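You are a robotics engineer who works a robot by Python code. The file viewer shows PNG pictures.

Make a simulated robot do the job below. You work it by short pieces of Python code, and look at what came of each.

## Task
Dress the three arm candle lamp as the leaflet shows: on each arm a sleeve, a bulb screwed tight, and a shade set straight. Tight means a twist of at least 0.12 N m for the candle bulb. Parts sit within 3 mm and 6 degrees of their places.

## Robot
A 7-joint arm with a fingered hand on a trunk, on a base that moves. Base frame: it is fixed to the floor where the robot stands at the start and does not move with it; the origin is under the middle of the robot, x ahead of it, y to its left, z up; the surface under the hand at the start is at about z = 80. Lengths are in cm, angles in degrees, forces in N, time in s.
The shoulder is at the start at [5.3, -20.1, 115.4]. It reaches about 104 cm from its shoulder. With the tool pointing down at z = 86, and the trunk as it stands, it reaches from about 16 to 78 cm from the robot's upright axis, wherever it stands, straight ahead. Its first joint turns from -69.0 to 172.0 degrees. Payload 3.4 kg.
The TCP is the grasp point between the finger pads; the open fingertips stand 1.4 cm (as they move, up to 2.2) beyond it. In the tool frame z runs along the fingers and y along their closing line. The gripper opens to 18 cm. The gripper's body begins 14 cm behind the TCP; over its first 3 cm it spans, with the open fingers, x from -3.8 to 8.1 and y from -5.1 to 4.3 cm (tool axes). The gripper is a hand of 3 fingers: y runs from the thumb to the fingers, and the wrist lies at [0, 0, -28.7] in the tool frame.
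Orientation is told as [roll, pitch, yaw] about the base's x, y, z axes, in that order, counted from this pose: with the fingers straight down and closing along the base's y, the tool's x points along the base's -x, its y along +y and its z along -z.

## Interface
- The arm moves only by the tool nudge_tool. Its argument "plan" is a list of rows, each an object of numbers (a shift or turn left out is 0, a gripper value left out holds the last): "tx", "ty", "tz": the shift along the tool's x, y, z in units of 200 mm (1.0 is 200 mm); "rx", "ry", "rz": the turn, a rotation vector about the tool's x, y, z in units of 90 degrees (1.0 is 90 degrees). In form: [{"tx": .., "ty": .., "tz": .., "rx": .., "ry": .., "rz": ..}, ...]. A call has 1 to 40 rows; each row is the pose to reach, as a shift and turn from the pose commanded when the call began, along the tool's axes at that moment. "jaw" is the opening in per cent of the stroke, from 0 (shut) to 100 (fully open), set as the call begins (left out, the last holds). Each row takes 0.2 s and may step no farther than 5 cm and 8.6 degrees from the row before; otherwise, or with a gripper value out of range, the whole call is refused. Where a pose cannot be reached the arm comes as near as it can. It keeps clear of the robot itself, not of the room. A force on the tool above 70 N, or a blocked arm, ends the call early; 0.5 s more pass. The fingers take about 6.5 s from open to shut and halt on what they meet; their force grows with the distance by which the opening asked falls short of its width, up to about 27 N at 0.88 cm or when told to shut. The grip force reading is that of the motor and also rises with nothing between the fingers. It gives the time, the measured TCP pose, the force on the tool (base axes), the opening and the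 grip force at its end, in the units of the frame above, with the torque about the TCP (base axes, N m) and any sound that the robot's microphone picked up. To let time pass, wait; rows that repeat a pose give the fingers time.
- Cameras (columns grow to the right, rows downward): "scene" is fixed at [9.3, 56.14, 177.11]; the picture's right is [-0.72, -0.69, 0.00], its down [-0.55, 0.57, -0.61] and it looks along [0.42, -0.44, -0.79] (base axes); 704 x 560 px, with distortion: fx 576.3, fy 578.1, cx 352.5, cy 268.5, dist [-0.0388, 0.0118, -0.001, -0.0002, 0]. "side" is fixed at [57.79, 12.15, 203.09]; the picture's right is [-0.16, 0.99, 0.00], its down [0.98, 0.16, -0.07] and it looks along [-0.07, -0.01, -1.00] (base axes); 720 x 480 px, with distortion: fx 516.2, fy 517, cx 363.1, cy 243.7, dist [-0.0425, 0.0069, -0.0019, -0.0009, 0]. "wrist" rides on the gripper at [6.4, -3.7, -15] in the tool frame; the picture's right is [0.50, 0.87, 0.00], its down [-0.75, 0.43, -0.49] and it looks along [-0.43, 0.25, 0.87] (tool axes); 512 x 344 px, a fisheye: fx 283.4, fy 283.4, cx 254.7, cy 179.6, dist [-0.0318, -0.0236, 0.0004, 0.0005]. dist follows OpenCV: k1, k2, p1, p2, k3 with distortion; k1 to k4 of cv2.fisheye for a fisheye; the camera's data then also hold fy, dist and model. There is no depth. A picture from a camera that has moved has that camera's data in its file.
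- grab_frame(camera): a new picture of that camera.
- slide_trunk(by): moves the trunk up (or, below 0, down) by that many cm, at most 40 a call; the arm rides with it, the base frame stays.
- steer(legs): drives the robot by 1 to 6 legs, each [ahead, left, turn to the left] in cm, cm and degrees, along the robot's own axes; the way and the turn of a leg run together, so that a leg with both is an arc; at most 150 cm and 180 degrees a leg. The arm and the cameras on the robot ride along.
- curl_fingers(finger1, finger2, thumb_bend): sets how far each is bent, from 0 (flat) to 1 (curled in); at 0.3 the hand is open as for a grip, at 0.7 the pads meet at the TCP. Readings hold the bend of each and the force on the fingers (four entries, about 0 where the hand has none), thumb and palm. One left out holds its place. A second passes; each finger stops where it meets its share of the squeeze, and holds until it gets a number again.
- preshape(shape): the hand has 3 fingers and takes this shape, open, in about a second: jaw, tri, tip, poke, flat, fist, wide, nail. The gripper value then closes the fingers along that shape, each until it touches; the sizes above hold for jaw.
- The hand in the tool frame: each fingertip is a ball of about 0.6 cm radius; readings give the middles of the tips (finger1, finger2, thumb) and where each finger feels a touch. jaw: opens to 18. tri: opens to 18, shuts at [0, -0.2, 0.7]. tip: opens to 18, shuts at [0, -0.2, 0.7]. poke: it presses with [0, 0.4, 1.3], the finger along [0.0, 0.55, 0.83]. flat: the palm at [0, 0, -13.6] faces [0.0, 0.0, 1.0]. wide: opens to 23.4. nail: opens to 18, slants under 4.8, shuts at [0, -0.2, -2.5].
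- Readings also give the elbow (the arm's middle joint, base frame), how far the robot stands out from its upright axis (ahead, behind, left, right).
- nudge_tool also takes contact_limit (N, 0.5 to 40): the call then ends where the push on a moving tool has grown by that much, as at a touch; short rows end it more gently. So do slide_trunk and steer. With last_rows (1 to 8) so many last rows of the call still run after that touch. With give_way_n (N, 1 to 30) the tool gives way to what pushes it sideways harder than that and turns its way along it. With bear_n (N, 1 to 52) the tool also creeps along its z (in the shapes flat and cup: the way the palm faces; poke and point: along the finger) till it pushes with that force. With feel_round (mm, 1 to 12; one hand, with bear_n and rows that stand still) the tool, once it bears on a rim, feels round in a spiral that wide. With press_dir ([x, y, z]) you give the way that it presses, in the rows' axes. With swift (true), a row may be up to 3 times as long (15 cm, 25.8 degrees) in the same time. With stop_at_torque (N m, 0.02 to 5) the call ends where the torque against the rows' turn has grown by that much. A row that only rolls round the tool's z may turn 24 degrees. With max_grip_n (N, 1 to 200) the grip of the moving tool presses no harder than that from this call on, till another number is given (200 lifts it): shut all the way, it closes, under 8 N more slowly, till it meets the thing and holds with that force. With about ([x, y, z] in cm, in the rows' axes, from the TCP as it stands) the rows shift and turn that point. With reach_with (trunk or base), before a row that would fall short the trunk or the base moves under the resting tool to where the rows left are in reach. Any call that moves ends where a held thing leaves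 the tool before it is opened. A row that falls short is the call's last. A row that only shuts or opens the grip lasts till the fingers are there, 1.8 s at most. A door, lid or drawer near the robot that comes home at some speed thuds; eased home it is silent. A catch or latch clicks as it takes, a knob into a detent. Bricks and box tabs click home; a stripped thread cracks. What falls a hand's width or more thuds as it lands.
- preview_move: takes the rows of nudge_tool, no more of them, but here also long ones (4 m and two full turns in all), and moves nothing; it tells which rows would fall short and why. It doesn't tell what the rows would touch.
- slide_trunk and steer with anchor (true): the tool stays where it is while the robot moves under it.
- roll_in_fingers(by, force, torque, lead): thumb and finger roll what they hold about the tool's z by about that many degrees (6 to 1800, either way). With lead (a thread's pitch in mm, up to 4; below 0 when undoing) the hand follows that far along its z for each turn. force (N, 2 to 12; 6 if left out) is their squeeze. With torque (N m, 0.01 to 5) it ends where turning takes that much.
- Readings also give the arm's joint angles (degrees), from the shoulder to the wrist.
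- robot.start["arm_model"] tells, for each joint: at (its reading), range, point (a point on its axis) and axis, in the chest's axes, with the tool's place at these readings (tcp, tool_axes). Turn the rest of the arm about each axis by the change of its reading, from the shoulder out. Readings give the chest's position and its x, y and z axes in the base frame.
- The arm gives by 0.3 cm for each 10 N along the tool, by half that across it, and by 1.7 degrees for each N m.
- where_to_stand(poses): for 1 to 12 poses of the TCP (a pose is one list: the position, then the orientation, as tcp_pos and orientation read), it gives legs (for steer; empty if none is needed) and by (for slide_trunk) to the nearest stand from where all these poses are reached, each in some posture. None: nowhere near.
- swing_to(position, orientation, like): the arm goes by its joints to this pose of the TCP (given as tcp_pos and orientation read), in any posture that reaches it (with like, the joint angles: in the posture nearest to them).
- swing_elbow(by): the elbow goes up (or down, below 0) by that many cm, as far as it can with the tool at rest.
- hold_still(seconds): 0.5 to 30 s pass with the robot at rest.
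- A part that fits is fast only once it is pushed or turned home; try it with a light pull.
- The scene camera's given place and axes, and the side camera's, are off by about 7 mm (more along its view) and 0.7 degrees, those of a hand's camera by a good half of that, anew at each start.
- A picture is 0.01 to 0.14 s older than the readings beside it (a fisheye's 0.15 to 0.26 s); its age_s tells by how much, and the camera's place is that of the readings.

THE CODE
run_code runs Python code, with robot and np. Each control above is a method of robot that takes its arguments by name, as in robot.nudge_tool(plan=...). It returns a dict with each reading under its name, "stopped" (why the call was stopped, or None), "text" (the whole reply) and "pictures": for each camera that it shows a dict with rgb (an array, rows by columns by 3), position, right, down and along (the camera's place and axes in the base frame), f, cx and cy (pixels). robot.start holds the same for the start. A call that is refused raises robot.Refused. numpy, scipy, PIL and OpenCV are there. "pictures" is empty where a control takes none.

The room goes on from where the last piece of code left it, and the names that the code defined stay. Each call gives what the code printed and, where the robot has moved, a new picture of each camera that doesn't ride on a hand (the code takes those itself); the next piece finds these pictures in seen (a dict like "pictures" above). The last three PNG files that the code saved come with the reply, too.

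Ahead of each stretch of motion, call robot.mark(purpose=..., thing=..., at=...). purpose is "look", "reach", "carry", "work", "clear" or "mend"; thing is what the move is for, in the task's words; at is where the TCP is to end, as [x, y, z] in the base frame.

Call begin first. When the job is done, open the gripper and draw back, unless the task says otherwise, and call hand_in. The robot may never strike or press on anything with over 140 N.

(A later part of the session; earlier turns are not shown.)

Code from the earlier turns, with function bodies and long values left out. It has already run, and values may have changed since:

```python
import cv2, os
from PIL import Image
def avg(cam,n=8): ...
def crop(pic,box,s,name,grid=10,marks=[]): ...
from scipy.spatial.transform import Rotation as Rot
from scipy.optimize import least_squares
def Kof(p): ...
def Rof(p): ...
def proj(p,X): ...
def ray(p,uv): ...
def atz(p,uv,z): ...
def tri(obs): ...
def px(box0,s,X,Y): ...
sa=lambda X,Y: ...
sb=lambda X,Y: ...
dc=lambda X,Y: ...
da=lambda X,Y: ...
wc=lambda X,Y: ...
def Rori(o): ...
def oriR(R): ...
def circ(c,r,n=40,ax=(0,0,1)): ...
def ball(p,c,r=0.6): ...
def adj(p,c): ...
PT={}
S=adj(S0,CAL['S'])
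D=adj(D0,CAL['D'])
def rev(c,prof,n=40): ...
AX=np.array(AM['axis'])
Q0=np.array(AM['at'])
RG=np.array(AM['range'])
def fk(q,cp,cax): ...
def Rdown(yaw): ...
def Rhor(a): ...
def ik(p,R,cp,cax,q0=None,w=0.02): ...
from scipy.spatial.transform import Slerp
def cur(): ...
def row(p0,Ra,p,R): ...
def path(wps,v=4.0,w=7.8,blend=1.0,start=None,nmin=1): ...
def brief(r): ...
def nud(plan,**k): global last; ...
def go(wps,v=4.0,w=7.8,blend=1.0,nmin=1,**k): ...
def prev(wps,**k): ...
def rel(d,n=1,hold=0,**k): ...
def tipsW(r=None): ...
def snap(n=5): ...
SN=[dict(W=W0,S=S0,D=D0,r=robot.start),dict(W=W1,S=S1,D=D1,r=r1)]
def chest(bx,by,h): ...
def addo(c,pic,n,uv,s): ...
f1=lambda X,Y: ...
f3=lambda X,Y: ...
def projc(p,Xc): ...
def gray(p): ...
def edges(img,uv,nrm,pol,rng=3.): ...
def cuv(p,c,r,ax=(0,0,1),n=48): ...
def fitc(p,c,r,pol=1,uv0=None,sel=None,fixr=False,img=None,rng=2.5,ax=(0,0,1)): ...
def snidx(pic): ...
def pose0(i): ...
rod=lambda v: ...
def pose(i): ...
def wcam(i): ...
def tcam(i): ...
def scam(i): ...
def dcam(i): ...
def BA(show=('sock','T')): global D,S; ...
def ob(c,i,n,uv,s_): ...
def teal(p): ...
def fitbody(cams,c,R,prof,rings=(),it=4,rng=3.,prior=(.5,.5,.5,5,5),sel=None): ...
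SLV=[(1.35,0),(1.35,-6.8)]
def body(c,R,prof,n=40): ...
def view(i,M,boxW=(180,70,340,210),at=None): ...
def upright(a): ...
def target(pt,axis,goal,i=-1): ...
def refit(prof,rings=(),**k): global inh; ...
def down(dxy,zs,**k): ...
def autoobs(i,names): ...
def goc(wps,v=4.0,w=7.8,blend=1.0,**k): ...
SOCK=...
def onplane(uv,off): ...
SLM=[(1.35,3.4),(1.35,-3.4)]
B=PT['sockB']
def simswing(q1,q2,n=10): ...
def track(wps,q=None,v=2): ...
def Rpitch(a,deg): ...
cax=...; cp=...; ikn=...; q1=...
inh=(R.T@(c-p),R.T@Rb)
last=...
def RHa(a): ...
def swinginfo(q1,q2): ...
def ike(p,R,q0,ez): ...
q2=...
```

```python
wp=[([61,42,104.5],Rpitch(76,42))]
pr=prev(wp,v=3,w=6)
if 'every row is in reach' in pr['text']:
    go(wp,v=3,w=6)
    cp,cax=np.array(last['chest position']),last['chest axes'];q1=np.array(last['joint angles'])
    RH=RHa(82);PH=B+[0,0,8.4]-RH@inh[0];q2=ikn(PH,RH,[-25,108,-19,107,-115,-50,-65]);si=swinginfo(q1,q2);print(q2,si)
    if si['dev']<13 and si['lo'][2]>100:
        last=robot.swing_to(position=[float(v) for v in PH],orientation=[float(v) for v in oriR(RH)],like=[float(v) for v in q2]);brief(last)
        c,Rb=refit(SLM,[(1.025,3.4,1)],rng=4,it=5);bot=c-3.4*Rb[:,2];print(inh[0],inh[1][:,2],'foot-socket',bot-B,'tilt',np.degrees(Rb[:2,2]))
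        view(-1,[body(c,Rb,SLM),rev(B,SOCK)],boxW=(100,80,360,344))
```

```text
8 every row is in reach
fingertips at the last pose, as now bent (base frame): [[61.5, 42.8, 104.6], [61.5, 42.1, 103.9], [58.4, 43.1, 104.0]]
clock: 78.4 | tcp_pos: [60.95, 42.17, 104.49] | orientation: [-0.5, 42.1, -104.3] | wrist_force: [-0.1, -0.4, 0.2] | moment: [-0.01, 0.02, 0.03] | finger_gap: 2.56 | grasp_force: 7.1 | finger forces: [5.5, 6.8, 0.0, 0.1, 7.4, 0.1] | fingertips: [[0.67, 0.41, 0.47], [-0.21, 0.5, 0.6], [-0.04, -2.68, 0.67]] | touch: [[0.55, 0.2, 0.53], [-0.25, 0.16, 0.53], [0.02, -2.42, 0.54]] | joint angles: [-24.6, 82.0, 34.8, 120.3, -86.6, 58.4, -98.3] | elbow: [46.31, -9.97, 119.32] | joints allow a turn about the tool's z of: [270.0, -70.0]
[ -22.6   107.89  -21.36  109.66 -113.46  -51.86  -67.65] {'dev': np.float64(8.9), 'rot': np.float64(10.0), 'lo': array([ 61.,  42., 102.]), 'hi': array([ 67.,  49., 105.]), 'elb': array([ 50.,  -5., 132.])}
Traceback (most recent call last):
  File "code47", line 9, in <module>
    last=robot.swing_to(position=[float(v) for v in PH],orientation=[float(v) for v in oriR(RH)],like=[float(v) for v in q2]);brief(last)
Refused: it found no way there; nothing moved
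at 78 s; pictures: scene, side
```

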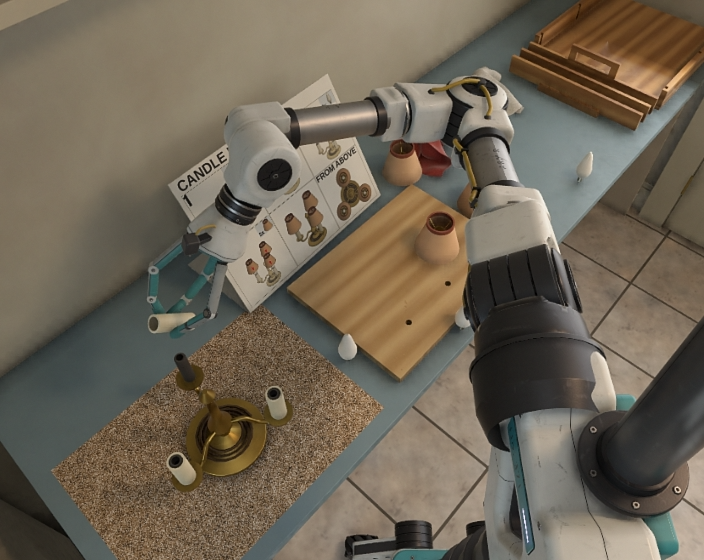

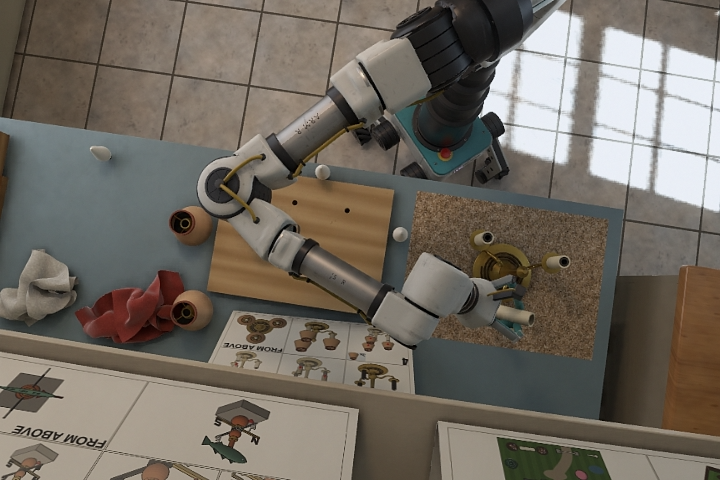

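```python
done=False
for a,dz in [(77,1.5),(77,4),(77,7),(77,10)]:
    RH=RHa(a);PH=B+[0,0,8.4+dz]-RH@inh[0];q2=ikn(PH,RH,[-25,105,-10,112,-110,-40,-70]);si=swinginfo(q1,q2);print(a,dz,q2.round(),si)
    if si['dev']<13 and si['lo'][2]>100:
        try:
            last=robot.swing_to(position=[float(v) for v in PH],orientation=[float(v) for v in oriR(RH)],like=[float(v) for v in q2]);brief(last);done=True;break
        except robot.Refused as e: print('refused',e)
if done:
    c,Rb=refit(SLM,[(1.025,3.4,1)],rng=4,it=5);bot=c-3.4*Rb[:,2];print(inh[0],inh[1][:,2],'foot-socket',bot-B,'tilt',np.degrees(Rb[:2,2]))
    view(-1,[body(c,Rb,SLM),rev(B,SOCK)],boxW=(100,80,360,344))
```

```text
77 1.5 [ -18.  110.  -28.  114. -105.  -52.  -75.] {'dev': np.float64(8.4), 'rot': np.float64(5.0), 'lo': array([ 61.,  42., 102.]), 'hi': array([ 64.,  50., 105.]), 'elb': array([ 50.,  -5., 133.])}
clock: 81.6 | tcp_pos: [61.76, 43.22, 104.56] | orientation: [-85.1, 83.8, 171.7] | wrist_force: [-0.1, 1.2, -0.7] | moment: [-0.02, 0.02, -0.02] | finger_gap: 2.56 | grasp_force: 6.7 | finger forces: [5.3, 7.0, 0.0, 0.0, 7.3, 0.0] | fingertips: [[0.67, 0.41, 0.47], [-0.18, 0.3, 0.63], [-0.04, -2.68, 0.67]] | touch: [[0.49, 0.16, 0.5], [-0.17, 0.22, 0.55], [0.02, -2.39, 0.49]] | joint angles: [-13.7, 108.3, -30.0, 115.3, -105.6, -49.4, -75.4] | elbow: [48.93, -5.96, 132.98]
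fit n [193, 99] med 0.21 bias -0.1
[-0.05 -1.21 -0.11] [ 0.99 -0.11 -0.02] foot-socket [ 0.05 -0.03  6.51] tilt [-0.48 -0.46]
at 82 s; pictures: scene, side, v.png
```

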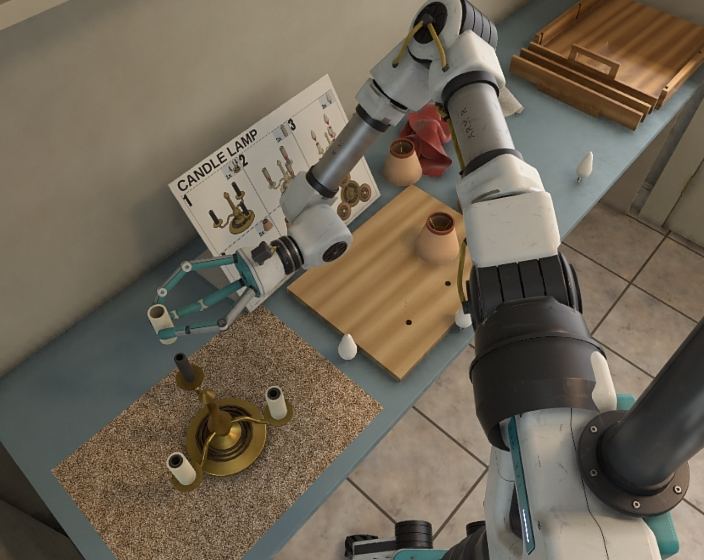

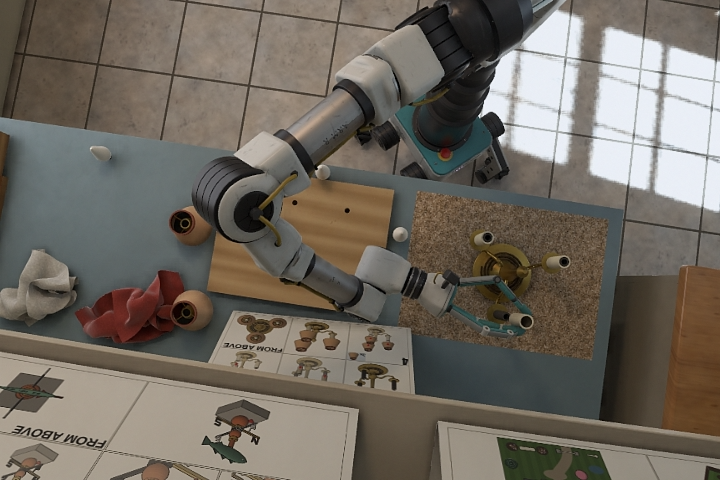

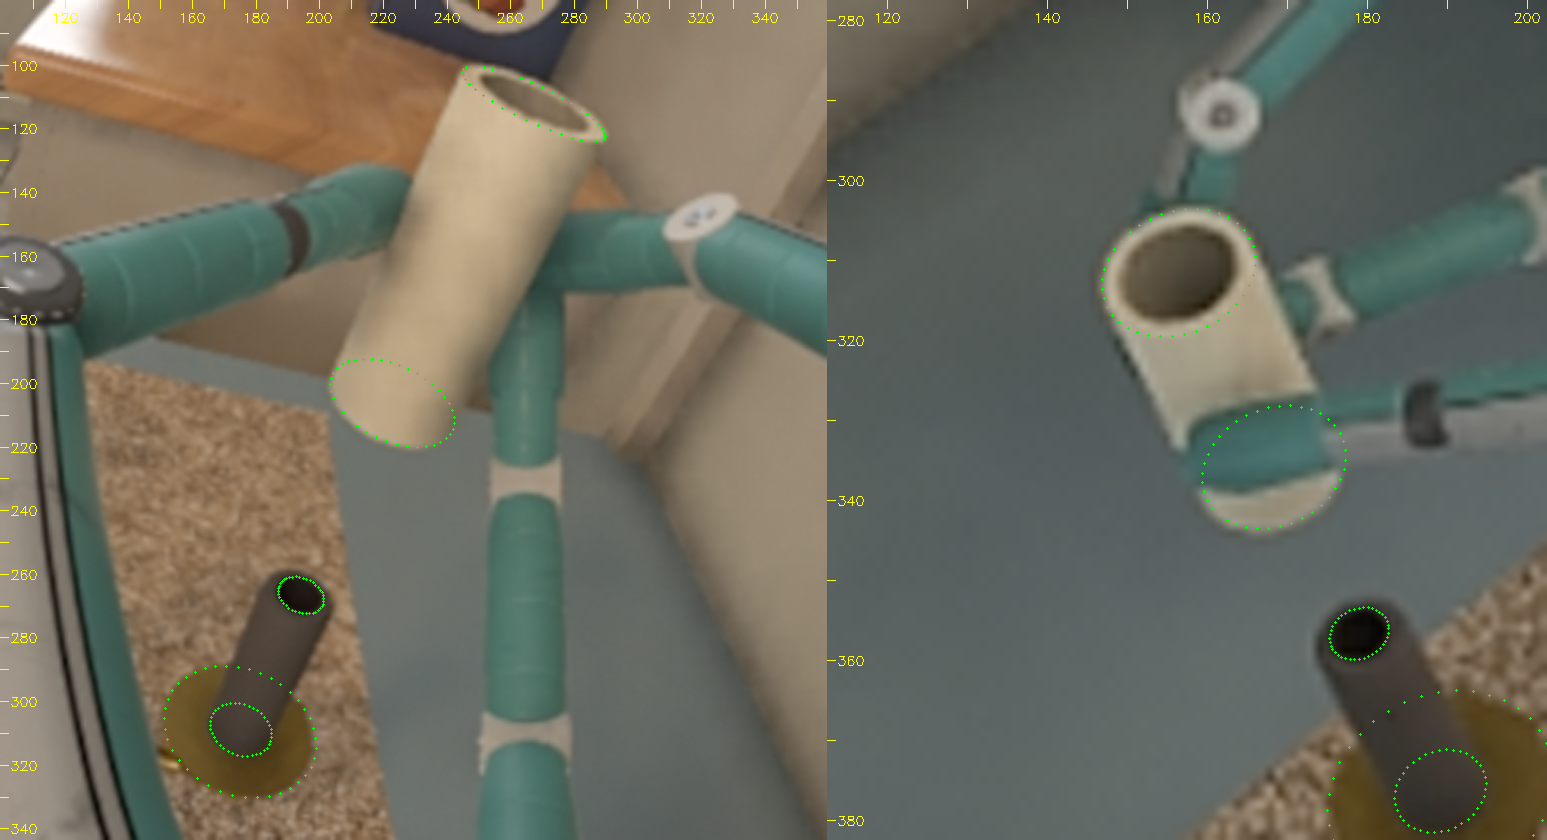

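```python
p,R=pose(-1);wr=p-28.7*R[:,2];print('wrist',wr,'cap',atz(S,(336,250),wr[2]),atz(D,(372,245),wr[2]),'fork',atz(D,(374,320),wr[2]))
autoobs(-1,['sockB'])
pt_,Rt_=target(bot,Rb[:,2],B+[0,0,0.7])
prev([(pt_,Rt_),(pt_-[0,0,8],Rt_)],v=1.5)
Q=track([(pt_,Rt_),(pt_-[0,0,8],Rt_)]);print(Q[-1].round(),fk(Q[-1],cp,cax)[2][3].round())
goc([(pt_,Rt_)],v=1.5)
c,Rb=refit(SLM,[(1.025,3.4,1)],rng=3,it=5);bot=c-3.4*Rb[:,2];print(inh[0],inh[1][:,2],'foot-socket',bot-B,'tilt',np.degrees(Rb[:2,2]))
view(-1,[body(c,Rb,SLM),rev(B,SOCK+[(0.97,-1.5)])],boxW=(130,80,330,300))
```

```text
wrist [ 55.23  15.26 104.7 ] cap [ 51.52  15.93 104.7 ] [ 51.04  13.32 104.7 ] fork [ 64.92  15.96 104.7 ]
sockB [-0.39 -1.12] 0.68 0.66 False
12 every row is in reach
fingertips at the last pose, as now bent (base frame): [[62.2, 43.8, 91.2], [62.1, 43.9, 90.3], [59.2, 44.7, 90.9]]
[ -13.   80.  -24.  102. -136.  -37.  -64.] [ 46. -10. 115.]
clock: 84.0 | tcp_pos: [61.73, 43.32, 98.69] | orientation: [-82.5, 83.5, 174.3] | wrist_force: [0.8, 0.8, 0.0] | moment: [0.01, -0.03, 0.02] | finger_gap: 2.56 | grasp_force: 6.9 | finger forces: [5.2, 7.1, 0.0, 0.0, 7.3, 0.0] | fingertips: [[0.67, 0.41, 0.47], [-0.18, 0.3, 0.63], [-0.04, -2.68, 0.67]] | touch: [[0.43, 0.23, 0.52], [-0.23, 0.22, 0.44], [0.01, -2.44, 0.41]] | joint angles: [-18.9, 96.7, -23.4, 110.6, -114.6, -43.7, -74.4] | elbow: [48.78, -7.88, 125.58] | joints allow a turn about the tool's z of: [250.0, -100.0]
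fit n [204, 95] med 0.25 bias -0.08
[-0.04 -1.22 -0.16] [ 0.99 -0.11 -0.02] foot-socket [ 0.01 -0.01  0.75] tilt [-0.08 -0.08]
at 84 s; pictures: scene, side, v.png
```

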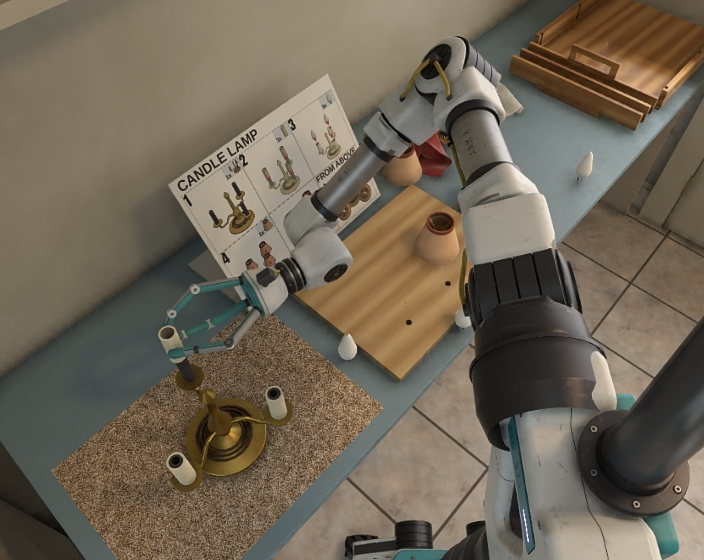

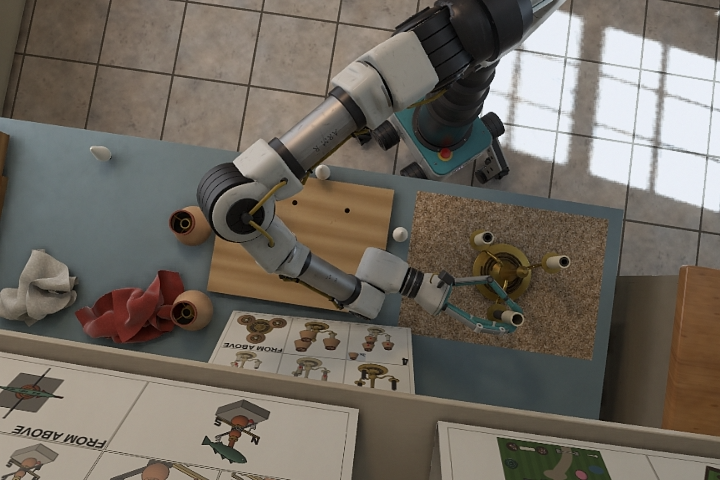

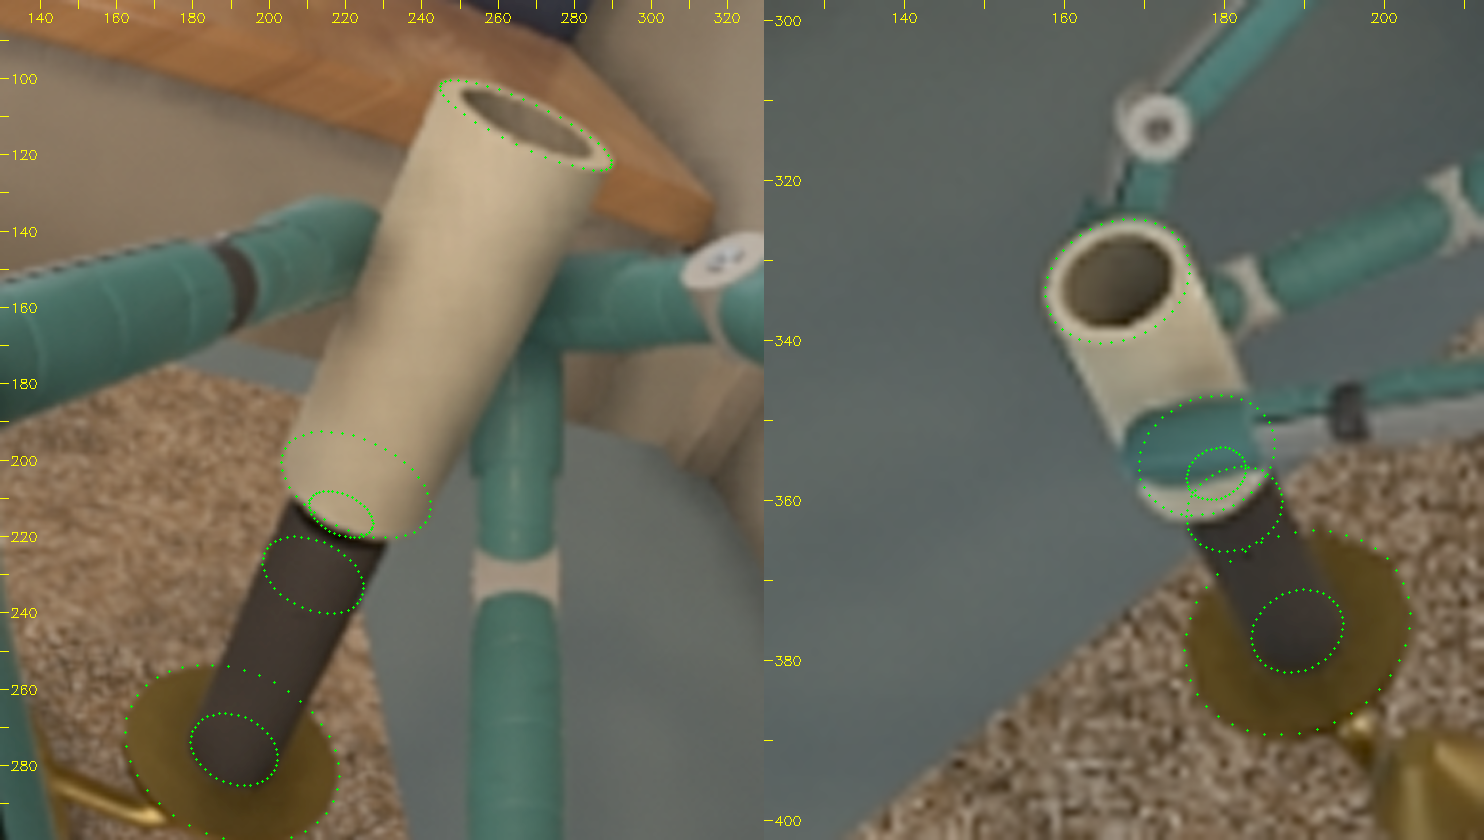

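```python
def axes(q):
    R=np.eye(3);o=[]
    for i in range(7):
        o.append(R@AX[i]);R=R@Rot.from_rotvec(AX[i]/np.linalg.norm(AX[i])*np.radians(q[i]-Q0[i])).as_matrix()
    return np.array(o)@np.array(last['chest axes'])
p,R=cur();Q=track([(p-[0,0,7.8],None)])
cp,cax=np.array(last['chest position']),last['chest axes']
for q in (SN[-2]['r']['joint angles'],last['joint angles'],Q[-1]): print(np.round(q),'j6 axis',axes(q)[5],'wrist',fk(q,cp,cax)[2][5],'elbow',fk(q,cp,cax)[2][3])
wr=p-28.7*R[:,2];a6=axes(last['joint angles'])[5];a6*=np.sign(a6[0])
M=np.vstack([circ(wr+a6*9,3.5,ax=a6),circ(wr-a6*4,4.2,ax=a6)])
a=crop(SN[-1]['S'],(240,170,400,330),5,None,marks=[proj(S,M)]);b=crop(SN[-1]['D'],(290,200,450,360),5,None,marks=[proj(D,M)])
Image.fromarray(np.hstack([a,b])).save('v.png')
```

```text
[ -14.  108.  -30.  115. -106.  -49.  -75.] j6 axis [-0.96  0.22 -0.15] wrist [ 54.81  15.3  105.02] elbow [ 49.14  -6.18 132.97]
[ -19.   97.  -23.  111. -115.  -44.  -74.] j6 axis [-0.96  0.22 -0.16] wrist [54.75 15.38 99.4 ] elbow [ 48.81  -8.27 125.52]
[ -13.   80.  -24.  102. -135.  -37.  -65.] j6 axis [-0.92  0.21 -0.32] wrist [55.2  15.36 91.31] elbow [ 45.93  -9.93 114.98]
at 84 s; pictures: v.png
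```

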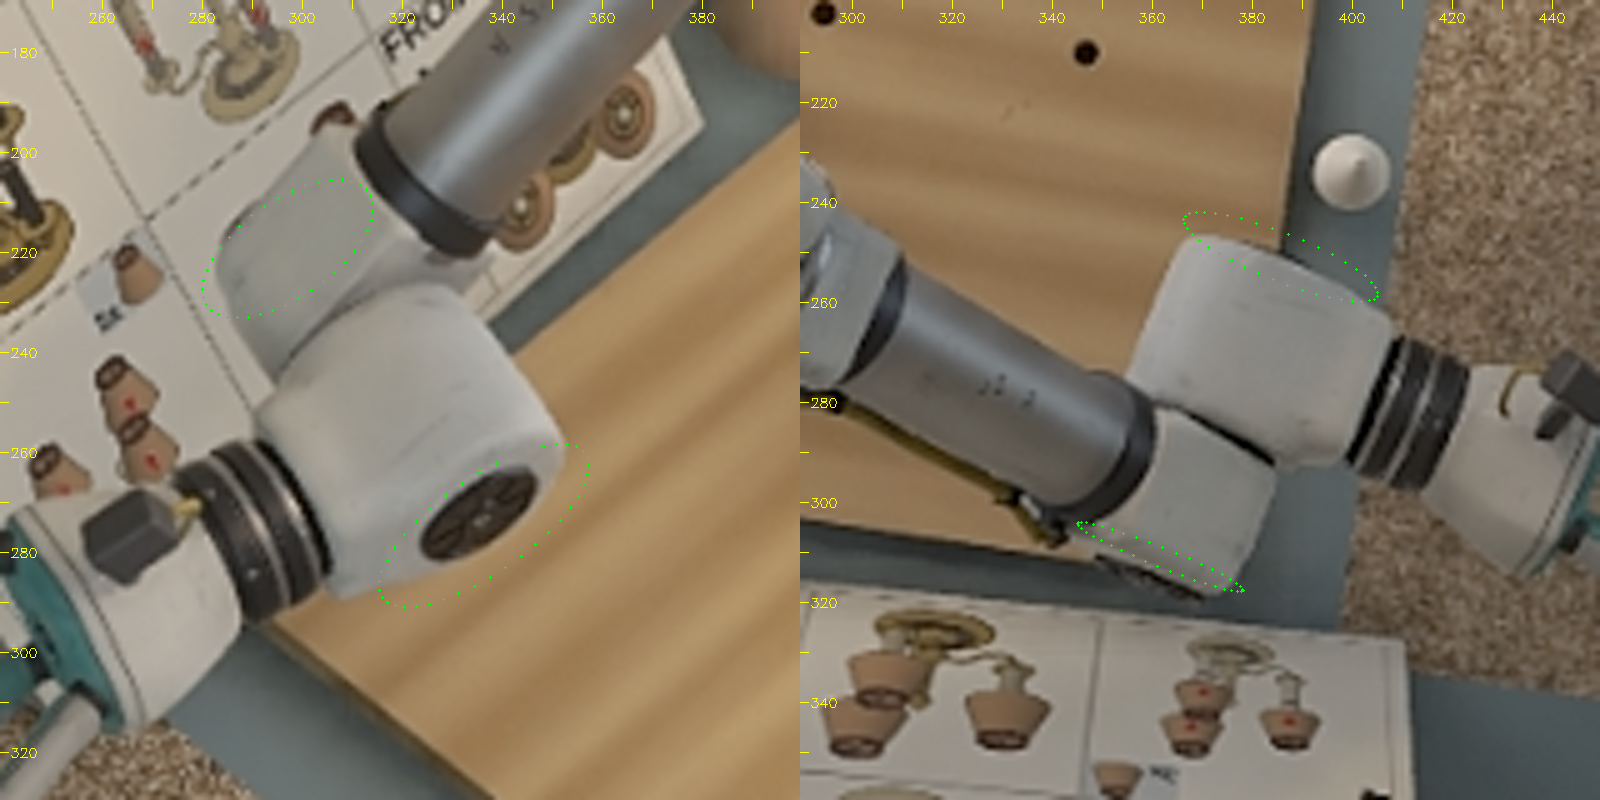

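```python
e=bot-B
down(-e[:2],list(np.arange(0.25,1.6,0.25))+list(np.arange(2.0,7.3,0.5))+[7.3,7.5,7.7,7.85],contact_limit=2.5)
c,Rb=refit(SLM,[(1.025,3.4,1)],rng=4,it=5);bot=c-3.4*Rb[:,2];print(inh[0],inh[1][:,2],'foot-socket',bot-B,'tilt',np.degrees(Rb[:2,2]))
view(-1,[body(c,Rb,SLM),rev(B,SOCK)],boxW=(130,80,330,300))
```

```text
clock: 88.7 | tcp_pos: [61.63, 43.37, 90.92] | orientation: [-83.4, 83.5, 173.7] | wrist_force: [1.1, -0.7, 0.9] | moment: [0.0, 0.01, 0.01] | finger_gap: 2.56 | grasp_force: 7.1 | finger forces: [0.0, 8.1, 0.0, 0.0, 7.0, 0.0] | fingertips: [[0.67, 0.41, 0.47], [-0.18, 0.3, 0.63], [-0.04, -2.68, 0.67]] | touch: [-, [-0.2, 0.15, 0.52], [-0.1, -2.4, 0.56]] | joint angles: [-14.8, 80.0, -22.7, 103.3, -134.5, -36.6, -65.7] | elbow: [45.74, -9.65, 115.11] | joints allow a turn about the tool's z of: [240.0, -130.0]
fit n [197, 93] med 0.23 bias 0.0
[ 0.01 -1.22 -0.21] [ 0.99 -0.11 -0.  ] foot-socket [-0.14 -0.   -7.03] tilt [0.53 0.48]
at 89 s; pictures: scene, side, v.png
```

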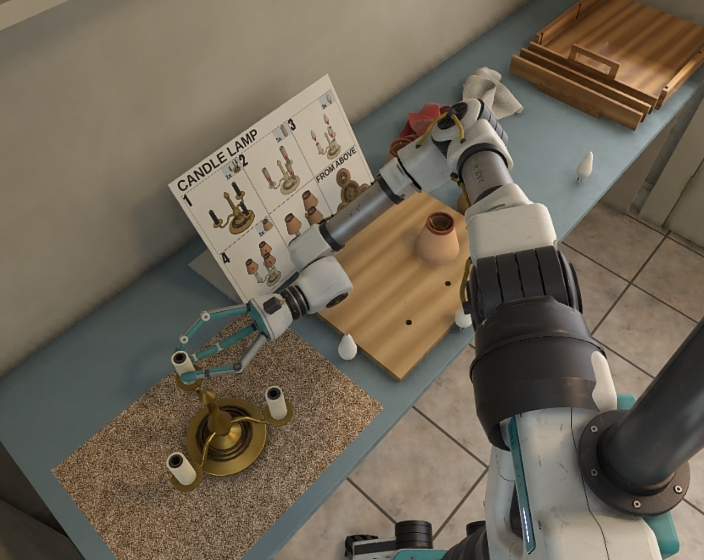

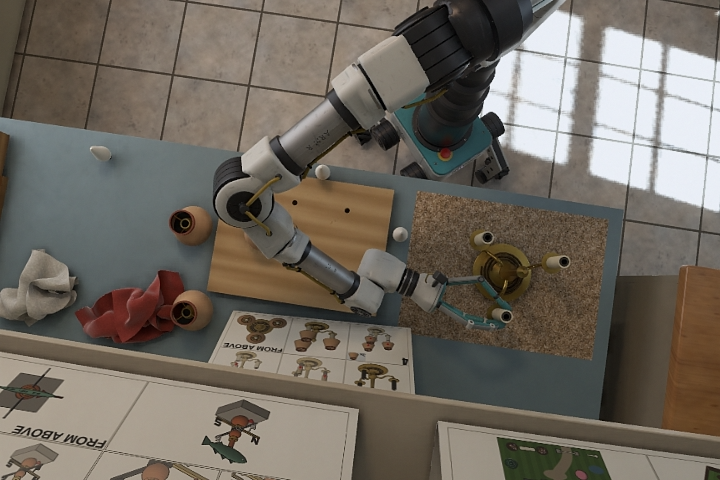

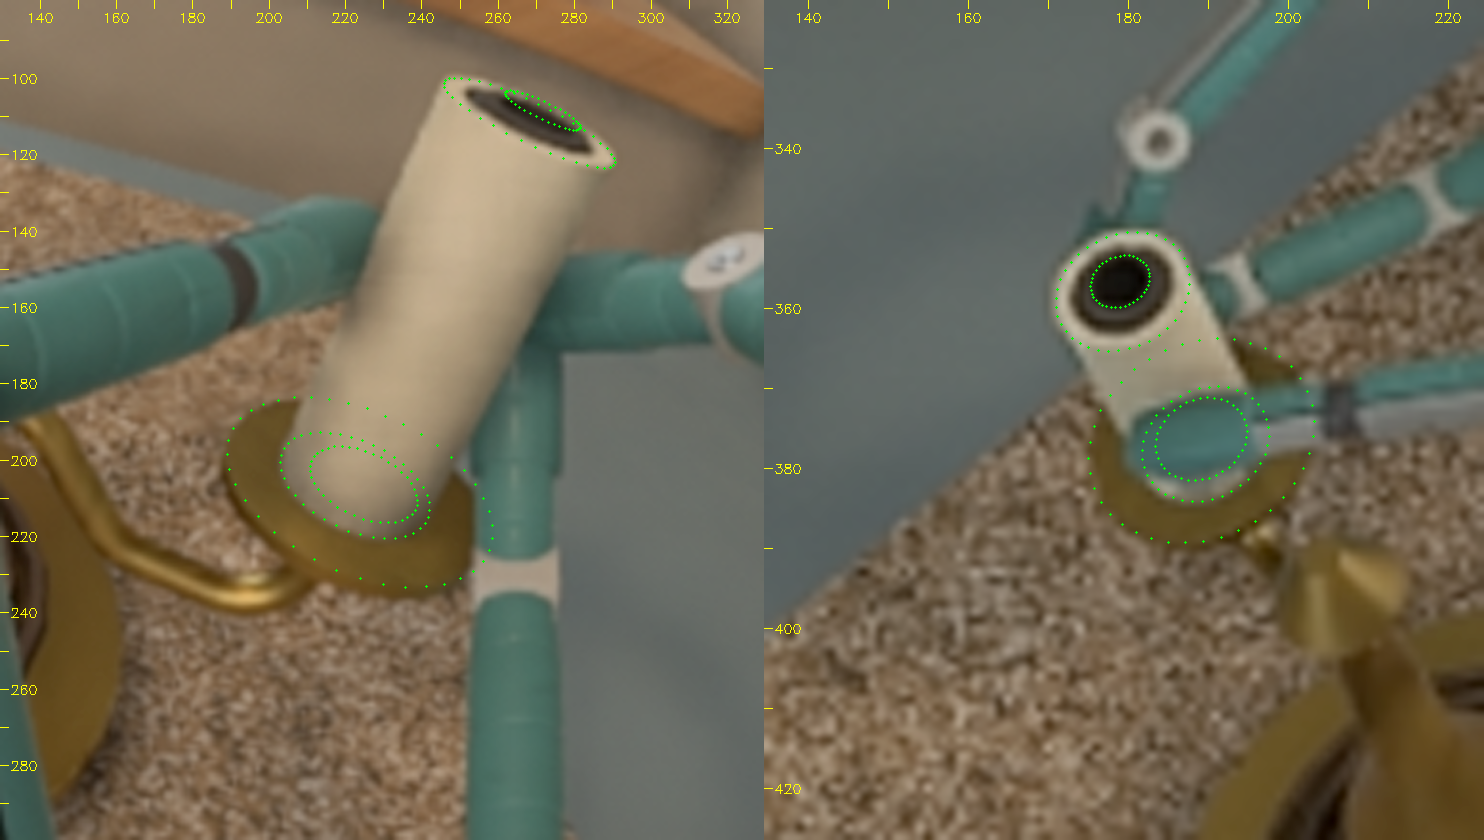

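```python
p,R=cur();PR=p-5*R[:,2]+[0,0,15]
robot.mark(purpose='clear',thing='sleeve',at=[float(v) for v in PR])
last=robot.curl_fingers(finger1=0.62,finger2=0.64,thumb_bend=0.54);brief(last)
go([(p+0.35*R[:,1]+[0,0,1.0],None),(p+0.35*R[:,1]-0.3*R[:,2]+[0,0,6],None),(PR,None)],v=2.5,blend=0.5)
snap()
cp,cax=np.array(last['chest position']),last['chest axes'];q1=np.array(last['joint angles'])
b1=PT['b1']
for yaw in (250,280):
  for P_ in ([b1[0],b1[1],98],[b1[0]+2,b1[1]+2,102]):
    q2=ikn(np.array(P_),Rdown(yaw),[-20,100,10,130,-80,75,-100]);print(yaw,q2.round(),swinginfo(q1,q2))
simswing(q1,q2)
crop(SN[-1]['S'],(150,330,310,500),5,'v.png',marks=[proj(S,rev(PT[k]-[0,0,.2],SLV)) for k in ('sockA','sockB','sockC')])
```

```text
clock: 90.1 | tcp_pos: [61.66, 43.36, 90.92] | orientation: [-82.9, 83.6, 174.1] | wrist_force: [1.4, -0.7, 1.6] | mean force: [0.37, -0.15, 0.47] | moment: [-0.07, -0.06, -0.02] | finger_gap: 4.29 | grasp_force: 0.8 | finger forces: [0.0, 1.6, 0.0, 0.0, 0.1, 0.1] | fingertips: [[2.1, 1.22, 0.75], [-1.51, 1.05, 0.72], [0.01, -4.19, 0.66]] | touch: [-, [-3.27, 1.52, -0.87], -] | joint angles: [-14.8, 80.0, -22.7, 103.3, -134.6, -36.6, -65.8] | elbow: [45.74, -9.65, 115.11]
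clock: 92.1 | tcp_pos: [60.58, 38.51, 106.06] | orientation: [-81.5, 83.3, 175.6] | wrist_force: [0.3, 0.5, -0.2] | moment: [-0.01, 0.02, -0.01] | finger_gap: 4.3 | grasp_force: 0.0 | finger forces: [0.0, 0.0, 0.0, 0.1, 0.0, 0.0] | fingertips: [[2.1, 1.22, 0.75], [-1.71, 0.98, 0.79], [0.01, -4.19, 0.66]] | joint angles: [-12.1, 118.8, -41.7, 117.7, -103.6, -62.3, -73.9] | elbow: [48.05, -3.55, 139.19] | joints allow a turn about the tool's z of: [240.0, -100.0]
250 [ 23. 129. -38. 138. -72.  57. -94.] {'dev': np.float64(11.1), 'rot': np.float64(10.0), 'lo': array([46., 19., 96.]), 'hi': array([ 62.,  39., 106.]), 'elb': array([ 37., -10., 145.])}
250 [ 25. 125. -30. 134. -68.  67. -94.] {'dev': np.float64(12.3), 'rot': np.float64(11.0), 'lo': array([48., 21., 98.]), 'hi': array([ 64.,  40., 106.]), 'elb': array([ 38., -10., 144.])}
280 [  25.  127.  -39.  138.  -73.   59. -123.] {'dev': np.float64(11.1), 'rot': np.float64(16.0), 'lo': array([46., 19., 96.]), 'hi': array([ 62.,  39., 106.]), 'elb': array([ 37., -10., 144.])}
280 [  27.  122.  -30.  134.  -69.   70. -123.] {'dev': np.float64(12.3), 'rot': np.float64(17.0), 'lo': array([48., 21., 98.]), 'hi': array([ 64.,  40., 106.]), 'elb': array([ 38., -11., 142.])}
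[ 60.  39. 106.] [ 0.2  1.  -0. ] wr [ 54.  11. 107.] el [ 48.  -4. 139.]
[ 62.  40. 104.] [ 0.3  0.9 -0.2] wr [ 54.  13. 109.] el [ 47.  -4. 140.]
[ 63.  40. 102.] [ 0.3  0.9 -0.3] wr [ 54.  14. 111.] el [ 47.  -5. 140.]
[ 64.  40. 101.] [ 0.4  0.8 -0.4] wr [ 54.  16. 114.] el [ 46.  -6. 141.]
[ 64.  38. 100.] [ 0.4  0.7 -0.6] wr [ 53.  17. 116.] el [ 45.  -6. 141.]
[63. 37. 99.] [ 0.3  0.6 -0.7] wr [ 53.  18. 118.] el [ 44.  -7. 142.]
[61. 35. 98.] [ 0.3  0.5 -0.8] wr [ 52.  19. 121.] el [ 43.  -8. 142.]
[58. 32. 98.] [ 0.2  0.4 -0.9] wr [ 52.  20. 124.] el [ 42.  -9. 142.]
[55. 29. 99.] [ 0.2  0.3 -0.9] wr [ 51.  21. 126.] el [ 41.  -9. 142.]
[ 52.  25. 100.] [ 0.1  0.1 -1. ] wr [ 49.  21. 128.] el [ 39. -10. 142.]
[ 48.  21. 102.] [-0. -0. -1.] wr [ 48.  21. 131.] el [ 38. -11. 142.]
at 92 s; pictures: scene, side, v.png
```

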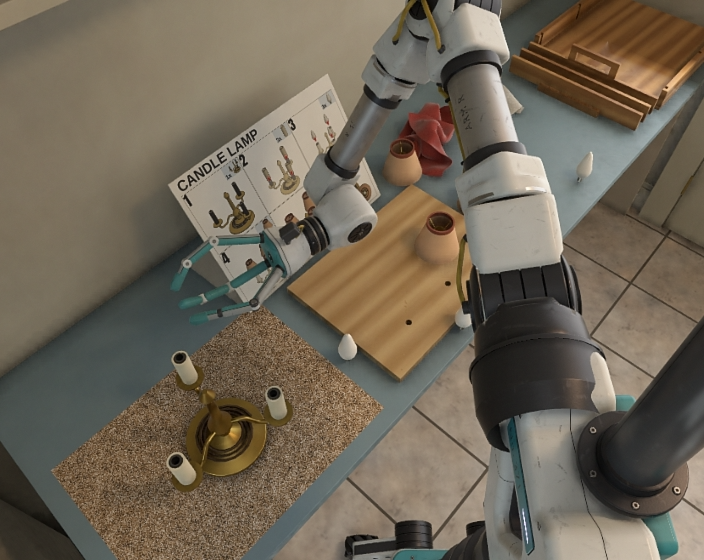

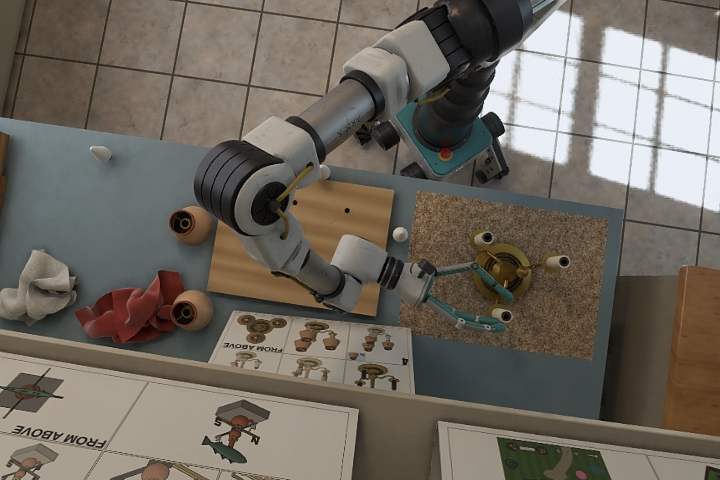

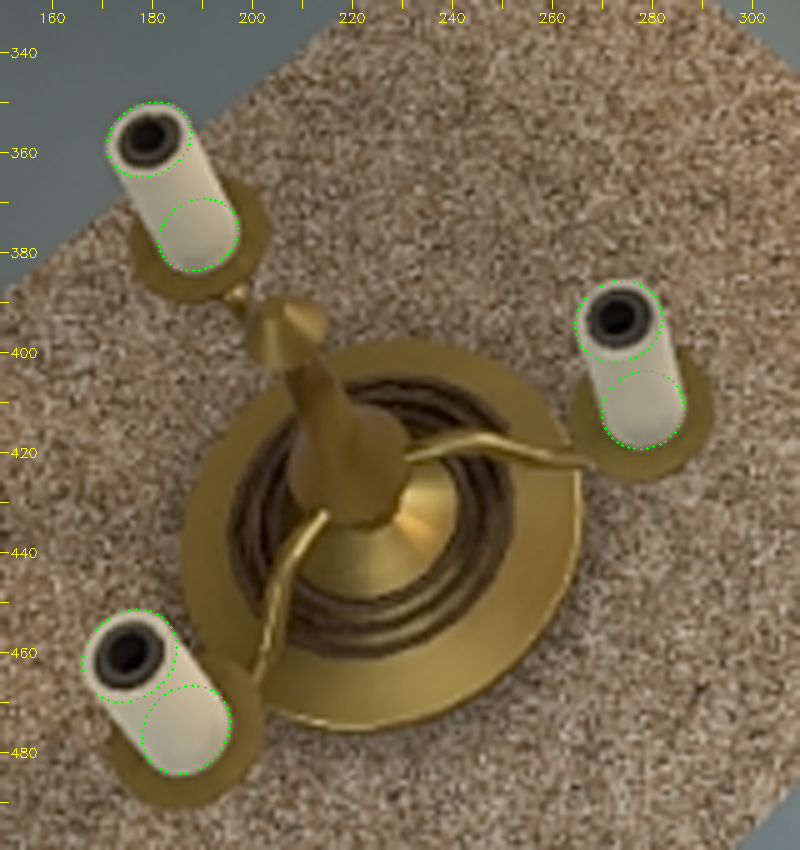

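```python
robot.mark(purpose='reach',thing='bulb',at=[float(b1[0]),float(b1[1]),84.5])
done=False
for P_ in ([b1[0]+.5,b1[1],100],[b1[0]+2,b1[1]+1,102],[b1[0]+2,b1[1],105]):
    q2=ikn(np.array(P_),Rdown(280),[-20,110,0,135,-80,65,-120]);si=swinginfo(q1,q2);print(q2.round(),si)
    try:
        last=robot.swing_to(position=[float(v) for v in P_],orientation=[0,0,-80],like=[float(v) for v in q2]);brief(last);done=True;break
    except robot.Refused as e: print('refused',e)
if done:
    wp=[([b1[0],b1[1],96],Rdown(280)),([b1[0],b1[1],92.5],Rdown(280))]
    pr=prev(wp+[([b1[0],b1[1],84.4],None)])
    if 'every row' in pr['text']: go(wp,v=1.8,jaw=32)
    snap();view(-1,[rev(b1,[(0.35,0),(1.75,-5),(0.5,-7.2),(0.5,-8.5)])])
```

```text
[  25.  131.  -38.  137.  -68.   58. -128.] {'dev': np.float64(11.6), 'rot': np.float64(17.0), 'lo': array([46., 19., 97.]), 'hi': array([ 63.,  39., 106.]), 'elb': array([ 35.,  -9., 147.])}
clock: 95.8 | tcp_pos: [46.44, 19.5, 100.11] | orientation: [-0.1, -0.1, -80.1] | wrist_force: [-0.1, -0.6, 0.9] | moment: [0.01, 0.0, -0.02] | finger_gap: 4.3 | grasp_force: 0.0 | finger forces: [0.1, 0.1, 0.1, 0.1, 0.1, 0.0] | fingertips: [[2.1, 1.22, 0.75], [-1.71, 0.98, 0.79], [0.01, -4.19, 0.66]] | joint angles: [26.5, 129.8, -37.2, 137.9, -68.6, 60.2, -126.0] | elbow: [35.61, -9.96, 145.68]
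6 every row is in reach
fingertips at the last pose, as now bent (base frame): [[46.9, 21.7, 83.6], [47.3, 17.9, 83.5], [41.9, 18.7, 83.6]]
clock: 97.7 | tcp_pos: [46.17, 19.47, 92.3] | orientation: [-0.1, 0.0, -80.1] | wrist_force: [-0.7, -0.8, 0.2] | moment: [0.02, -0.02, 0.03] | finger_gap: 5.67 | grasp_force: 0.1 | finger forces: [0.0, 0.0, 0.0, 0.1, 0.0, 0.1] | fingertips: [[3.11, 1.83, 0.7], [-2.98, 1.79, 0.81], [-0.01, -3.53, 0.67]] | joint angles: [17.5, 121.5, -39.3, 138.6, -83.4, 54.0, -115.7] | elbow: [40.9, -8.72, 141.95] | joints allow a turn about the tool's z of: [310.0, -50.0]
at 98 s; pictures: scene, side, v.png
```

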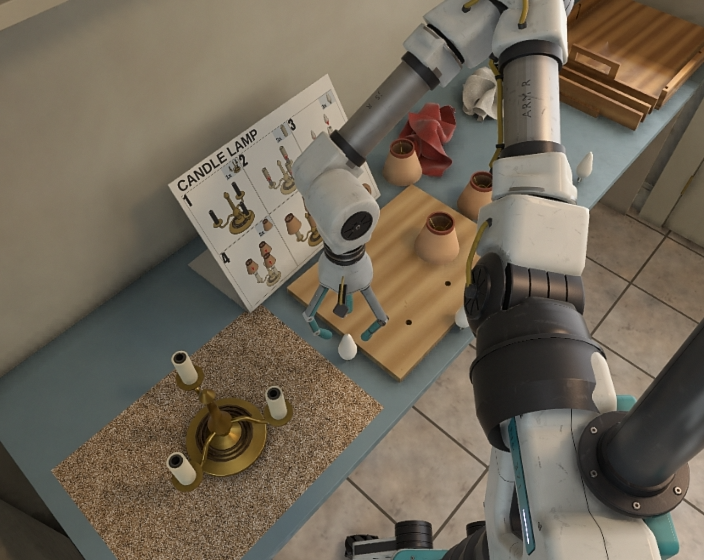

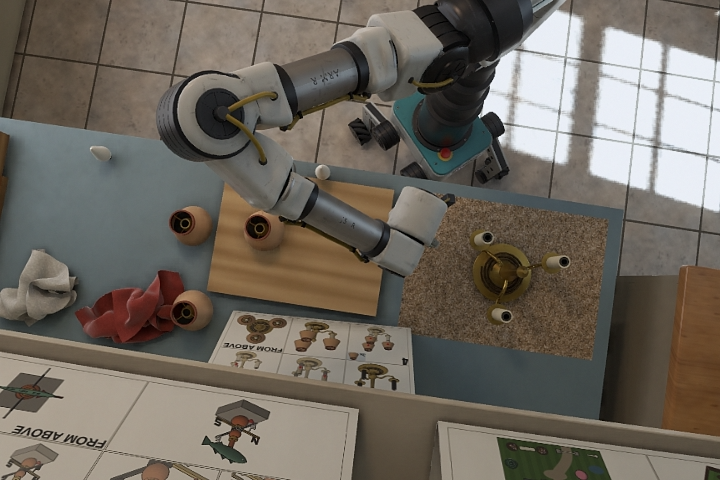

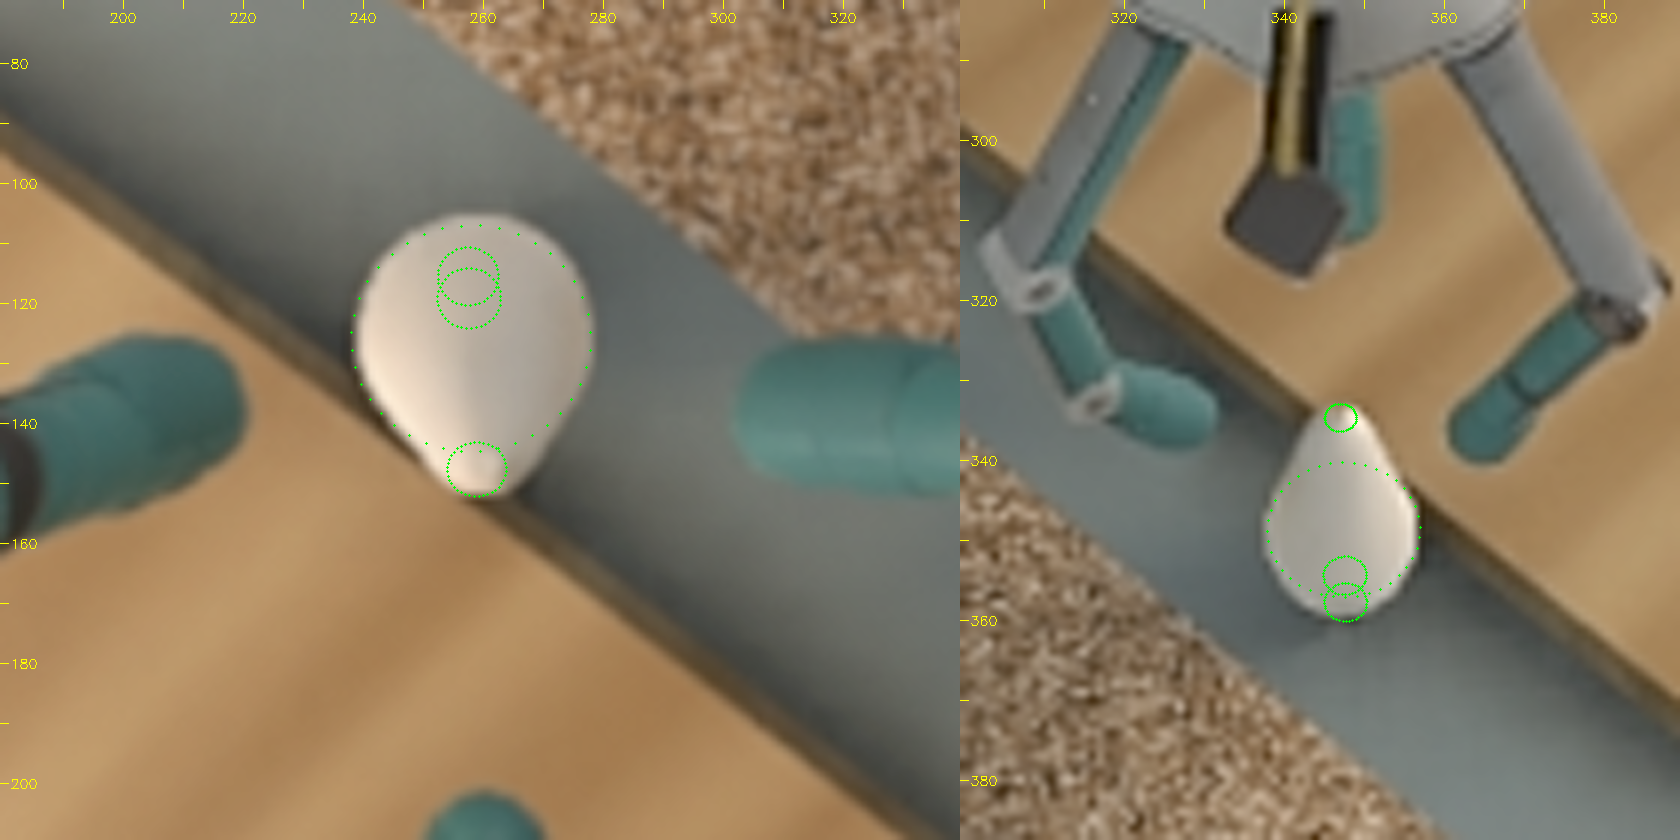

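```python
PT['b3']=tri([(S,px((540,130),9,459,203)),(D,px((70,120),9,908-720,255))])[0];print(PT['b3'])
ZS=np.array([0,-.5,-1.5,-2.5,-3.5,-4.2,-4.8,-5.4,-6.0,-6.6,-7.2]);RS=np.array([.3,.55,.9,1.25,1.55,1.7,1.75,1.72,1.55,1.2,.6])
views=[('b1',wcam(i)) for i in (0,2,4,len(SN)-1)]+[('b1',S),('b2',S),('b3',S),('b3',D),('b2',wcam(0))]
tiles=[]
for i in range(len(SN)):
    w=wcam(i)
    for n in ('b1','b2','b3'):
        m=PT[n]-[0,0,4.5];uv=proj(w,rev(PT[n],[(.5,0),(1.8,-5),(.5,-8.8)],12));d=m-w['position'];ang=np.degrees(np.arccos(-d[2]/np.linalg.norm(d)))
        if uv.min()>5 and uv[:,0].max()<505 and uv[:,1].max()<338 and ang>35 and d@w['along']>0 and not teal(w)[uv[:,1].astype(int),uv[:,0].astype(int)].any(): print(i,n,round(ang),np.linalg.norm(d).round());tiles.append((n,w))
def tile(n,w,prof,c=None):
    c=PT[n] if c is None else c
    u,v=proj(w,c-[0,0,4.5])[0];h=int(6*w['f']/np.linalg.norm(c-w['position']));u=int(np.clip(u,h,w['rgb'].shape[1]-h));v=int(np.clip(v,h,w['rgb'].shape[0]-h))
    return cv2.resize(crop(w,(u-h,v-h,u+h,v+h),480/(2*h),None,marks=[proj(w,rev(c,prof,16))]),(480,480))
tl=[tile(n,w,[(0.3,0),(1.75,-5),(.55,-7.2),(.55,-8.8)]) for n,w in (tiles+[('b3',S)]*8)[:8]]
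Image.fromarray(np.vstack([np.hstack(tl[:4]),np.hstack(tl[4:])])).save('v.png')
```

```text
[ 38.61 -52.62  88.92]
0 b1 42 64.0
10 b1 41 31.0
10 b2 37 29.0
11 b1 49 28.0
11 b2 44 25.0
12 b1 49 28.0
12 b2 44 25.0
22 b3 53 42.0
28 b2 49 35.0
at 98 s; pictures: v.png
```

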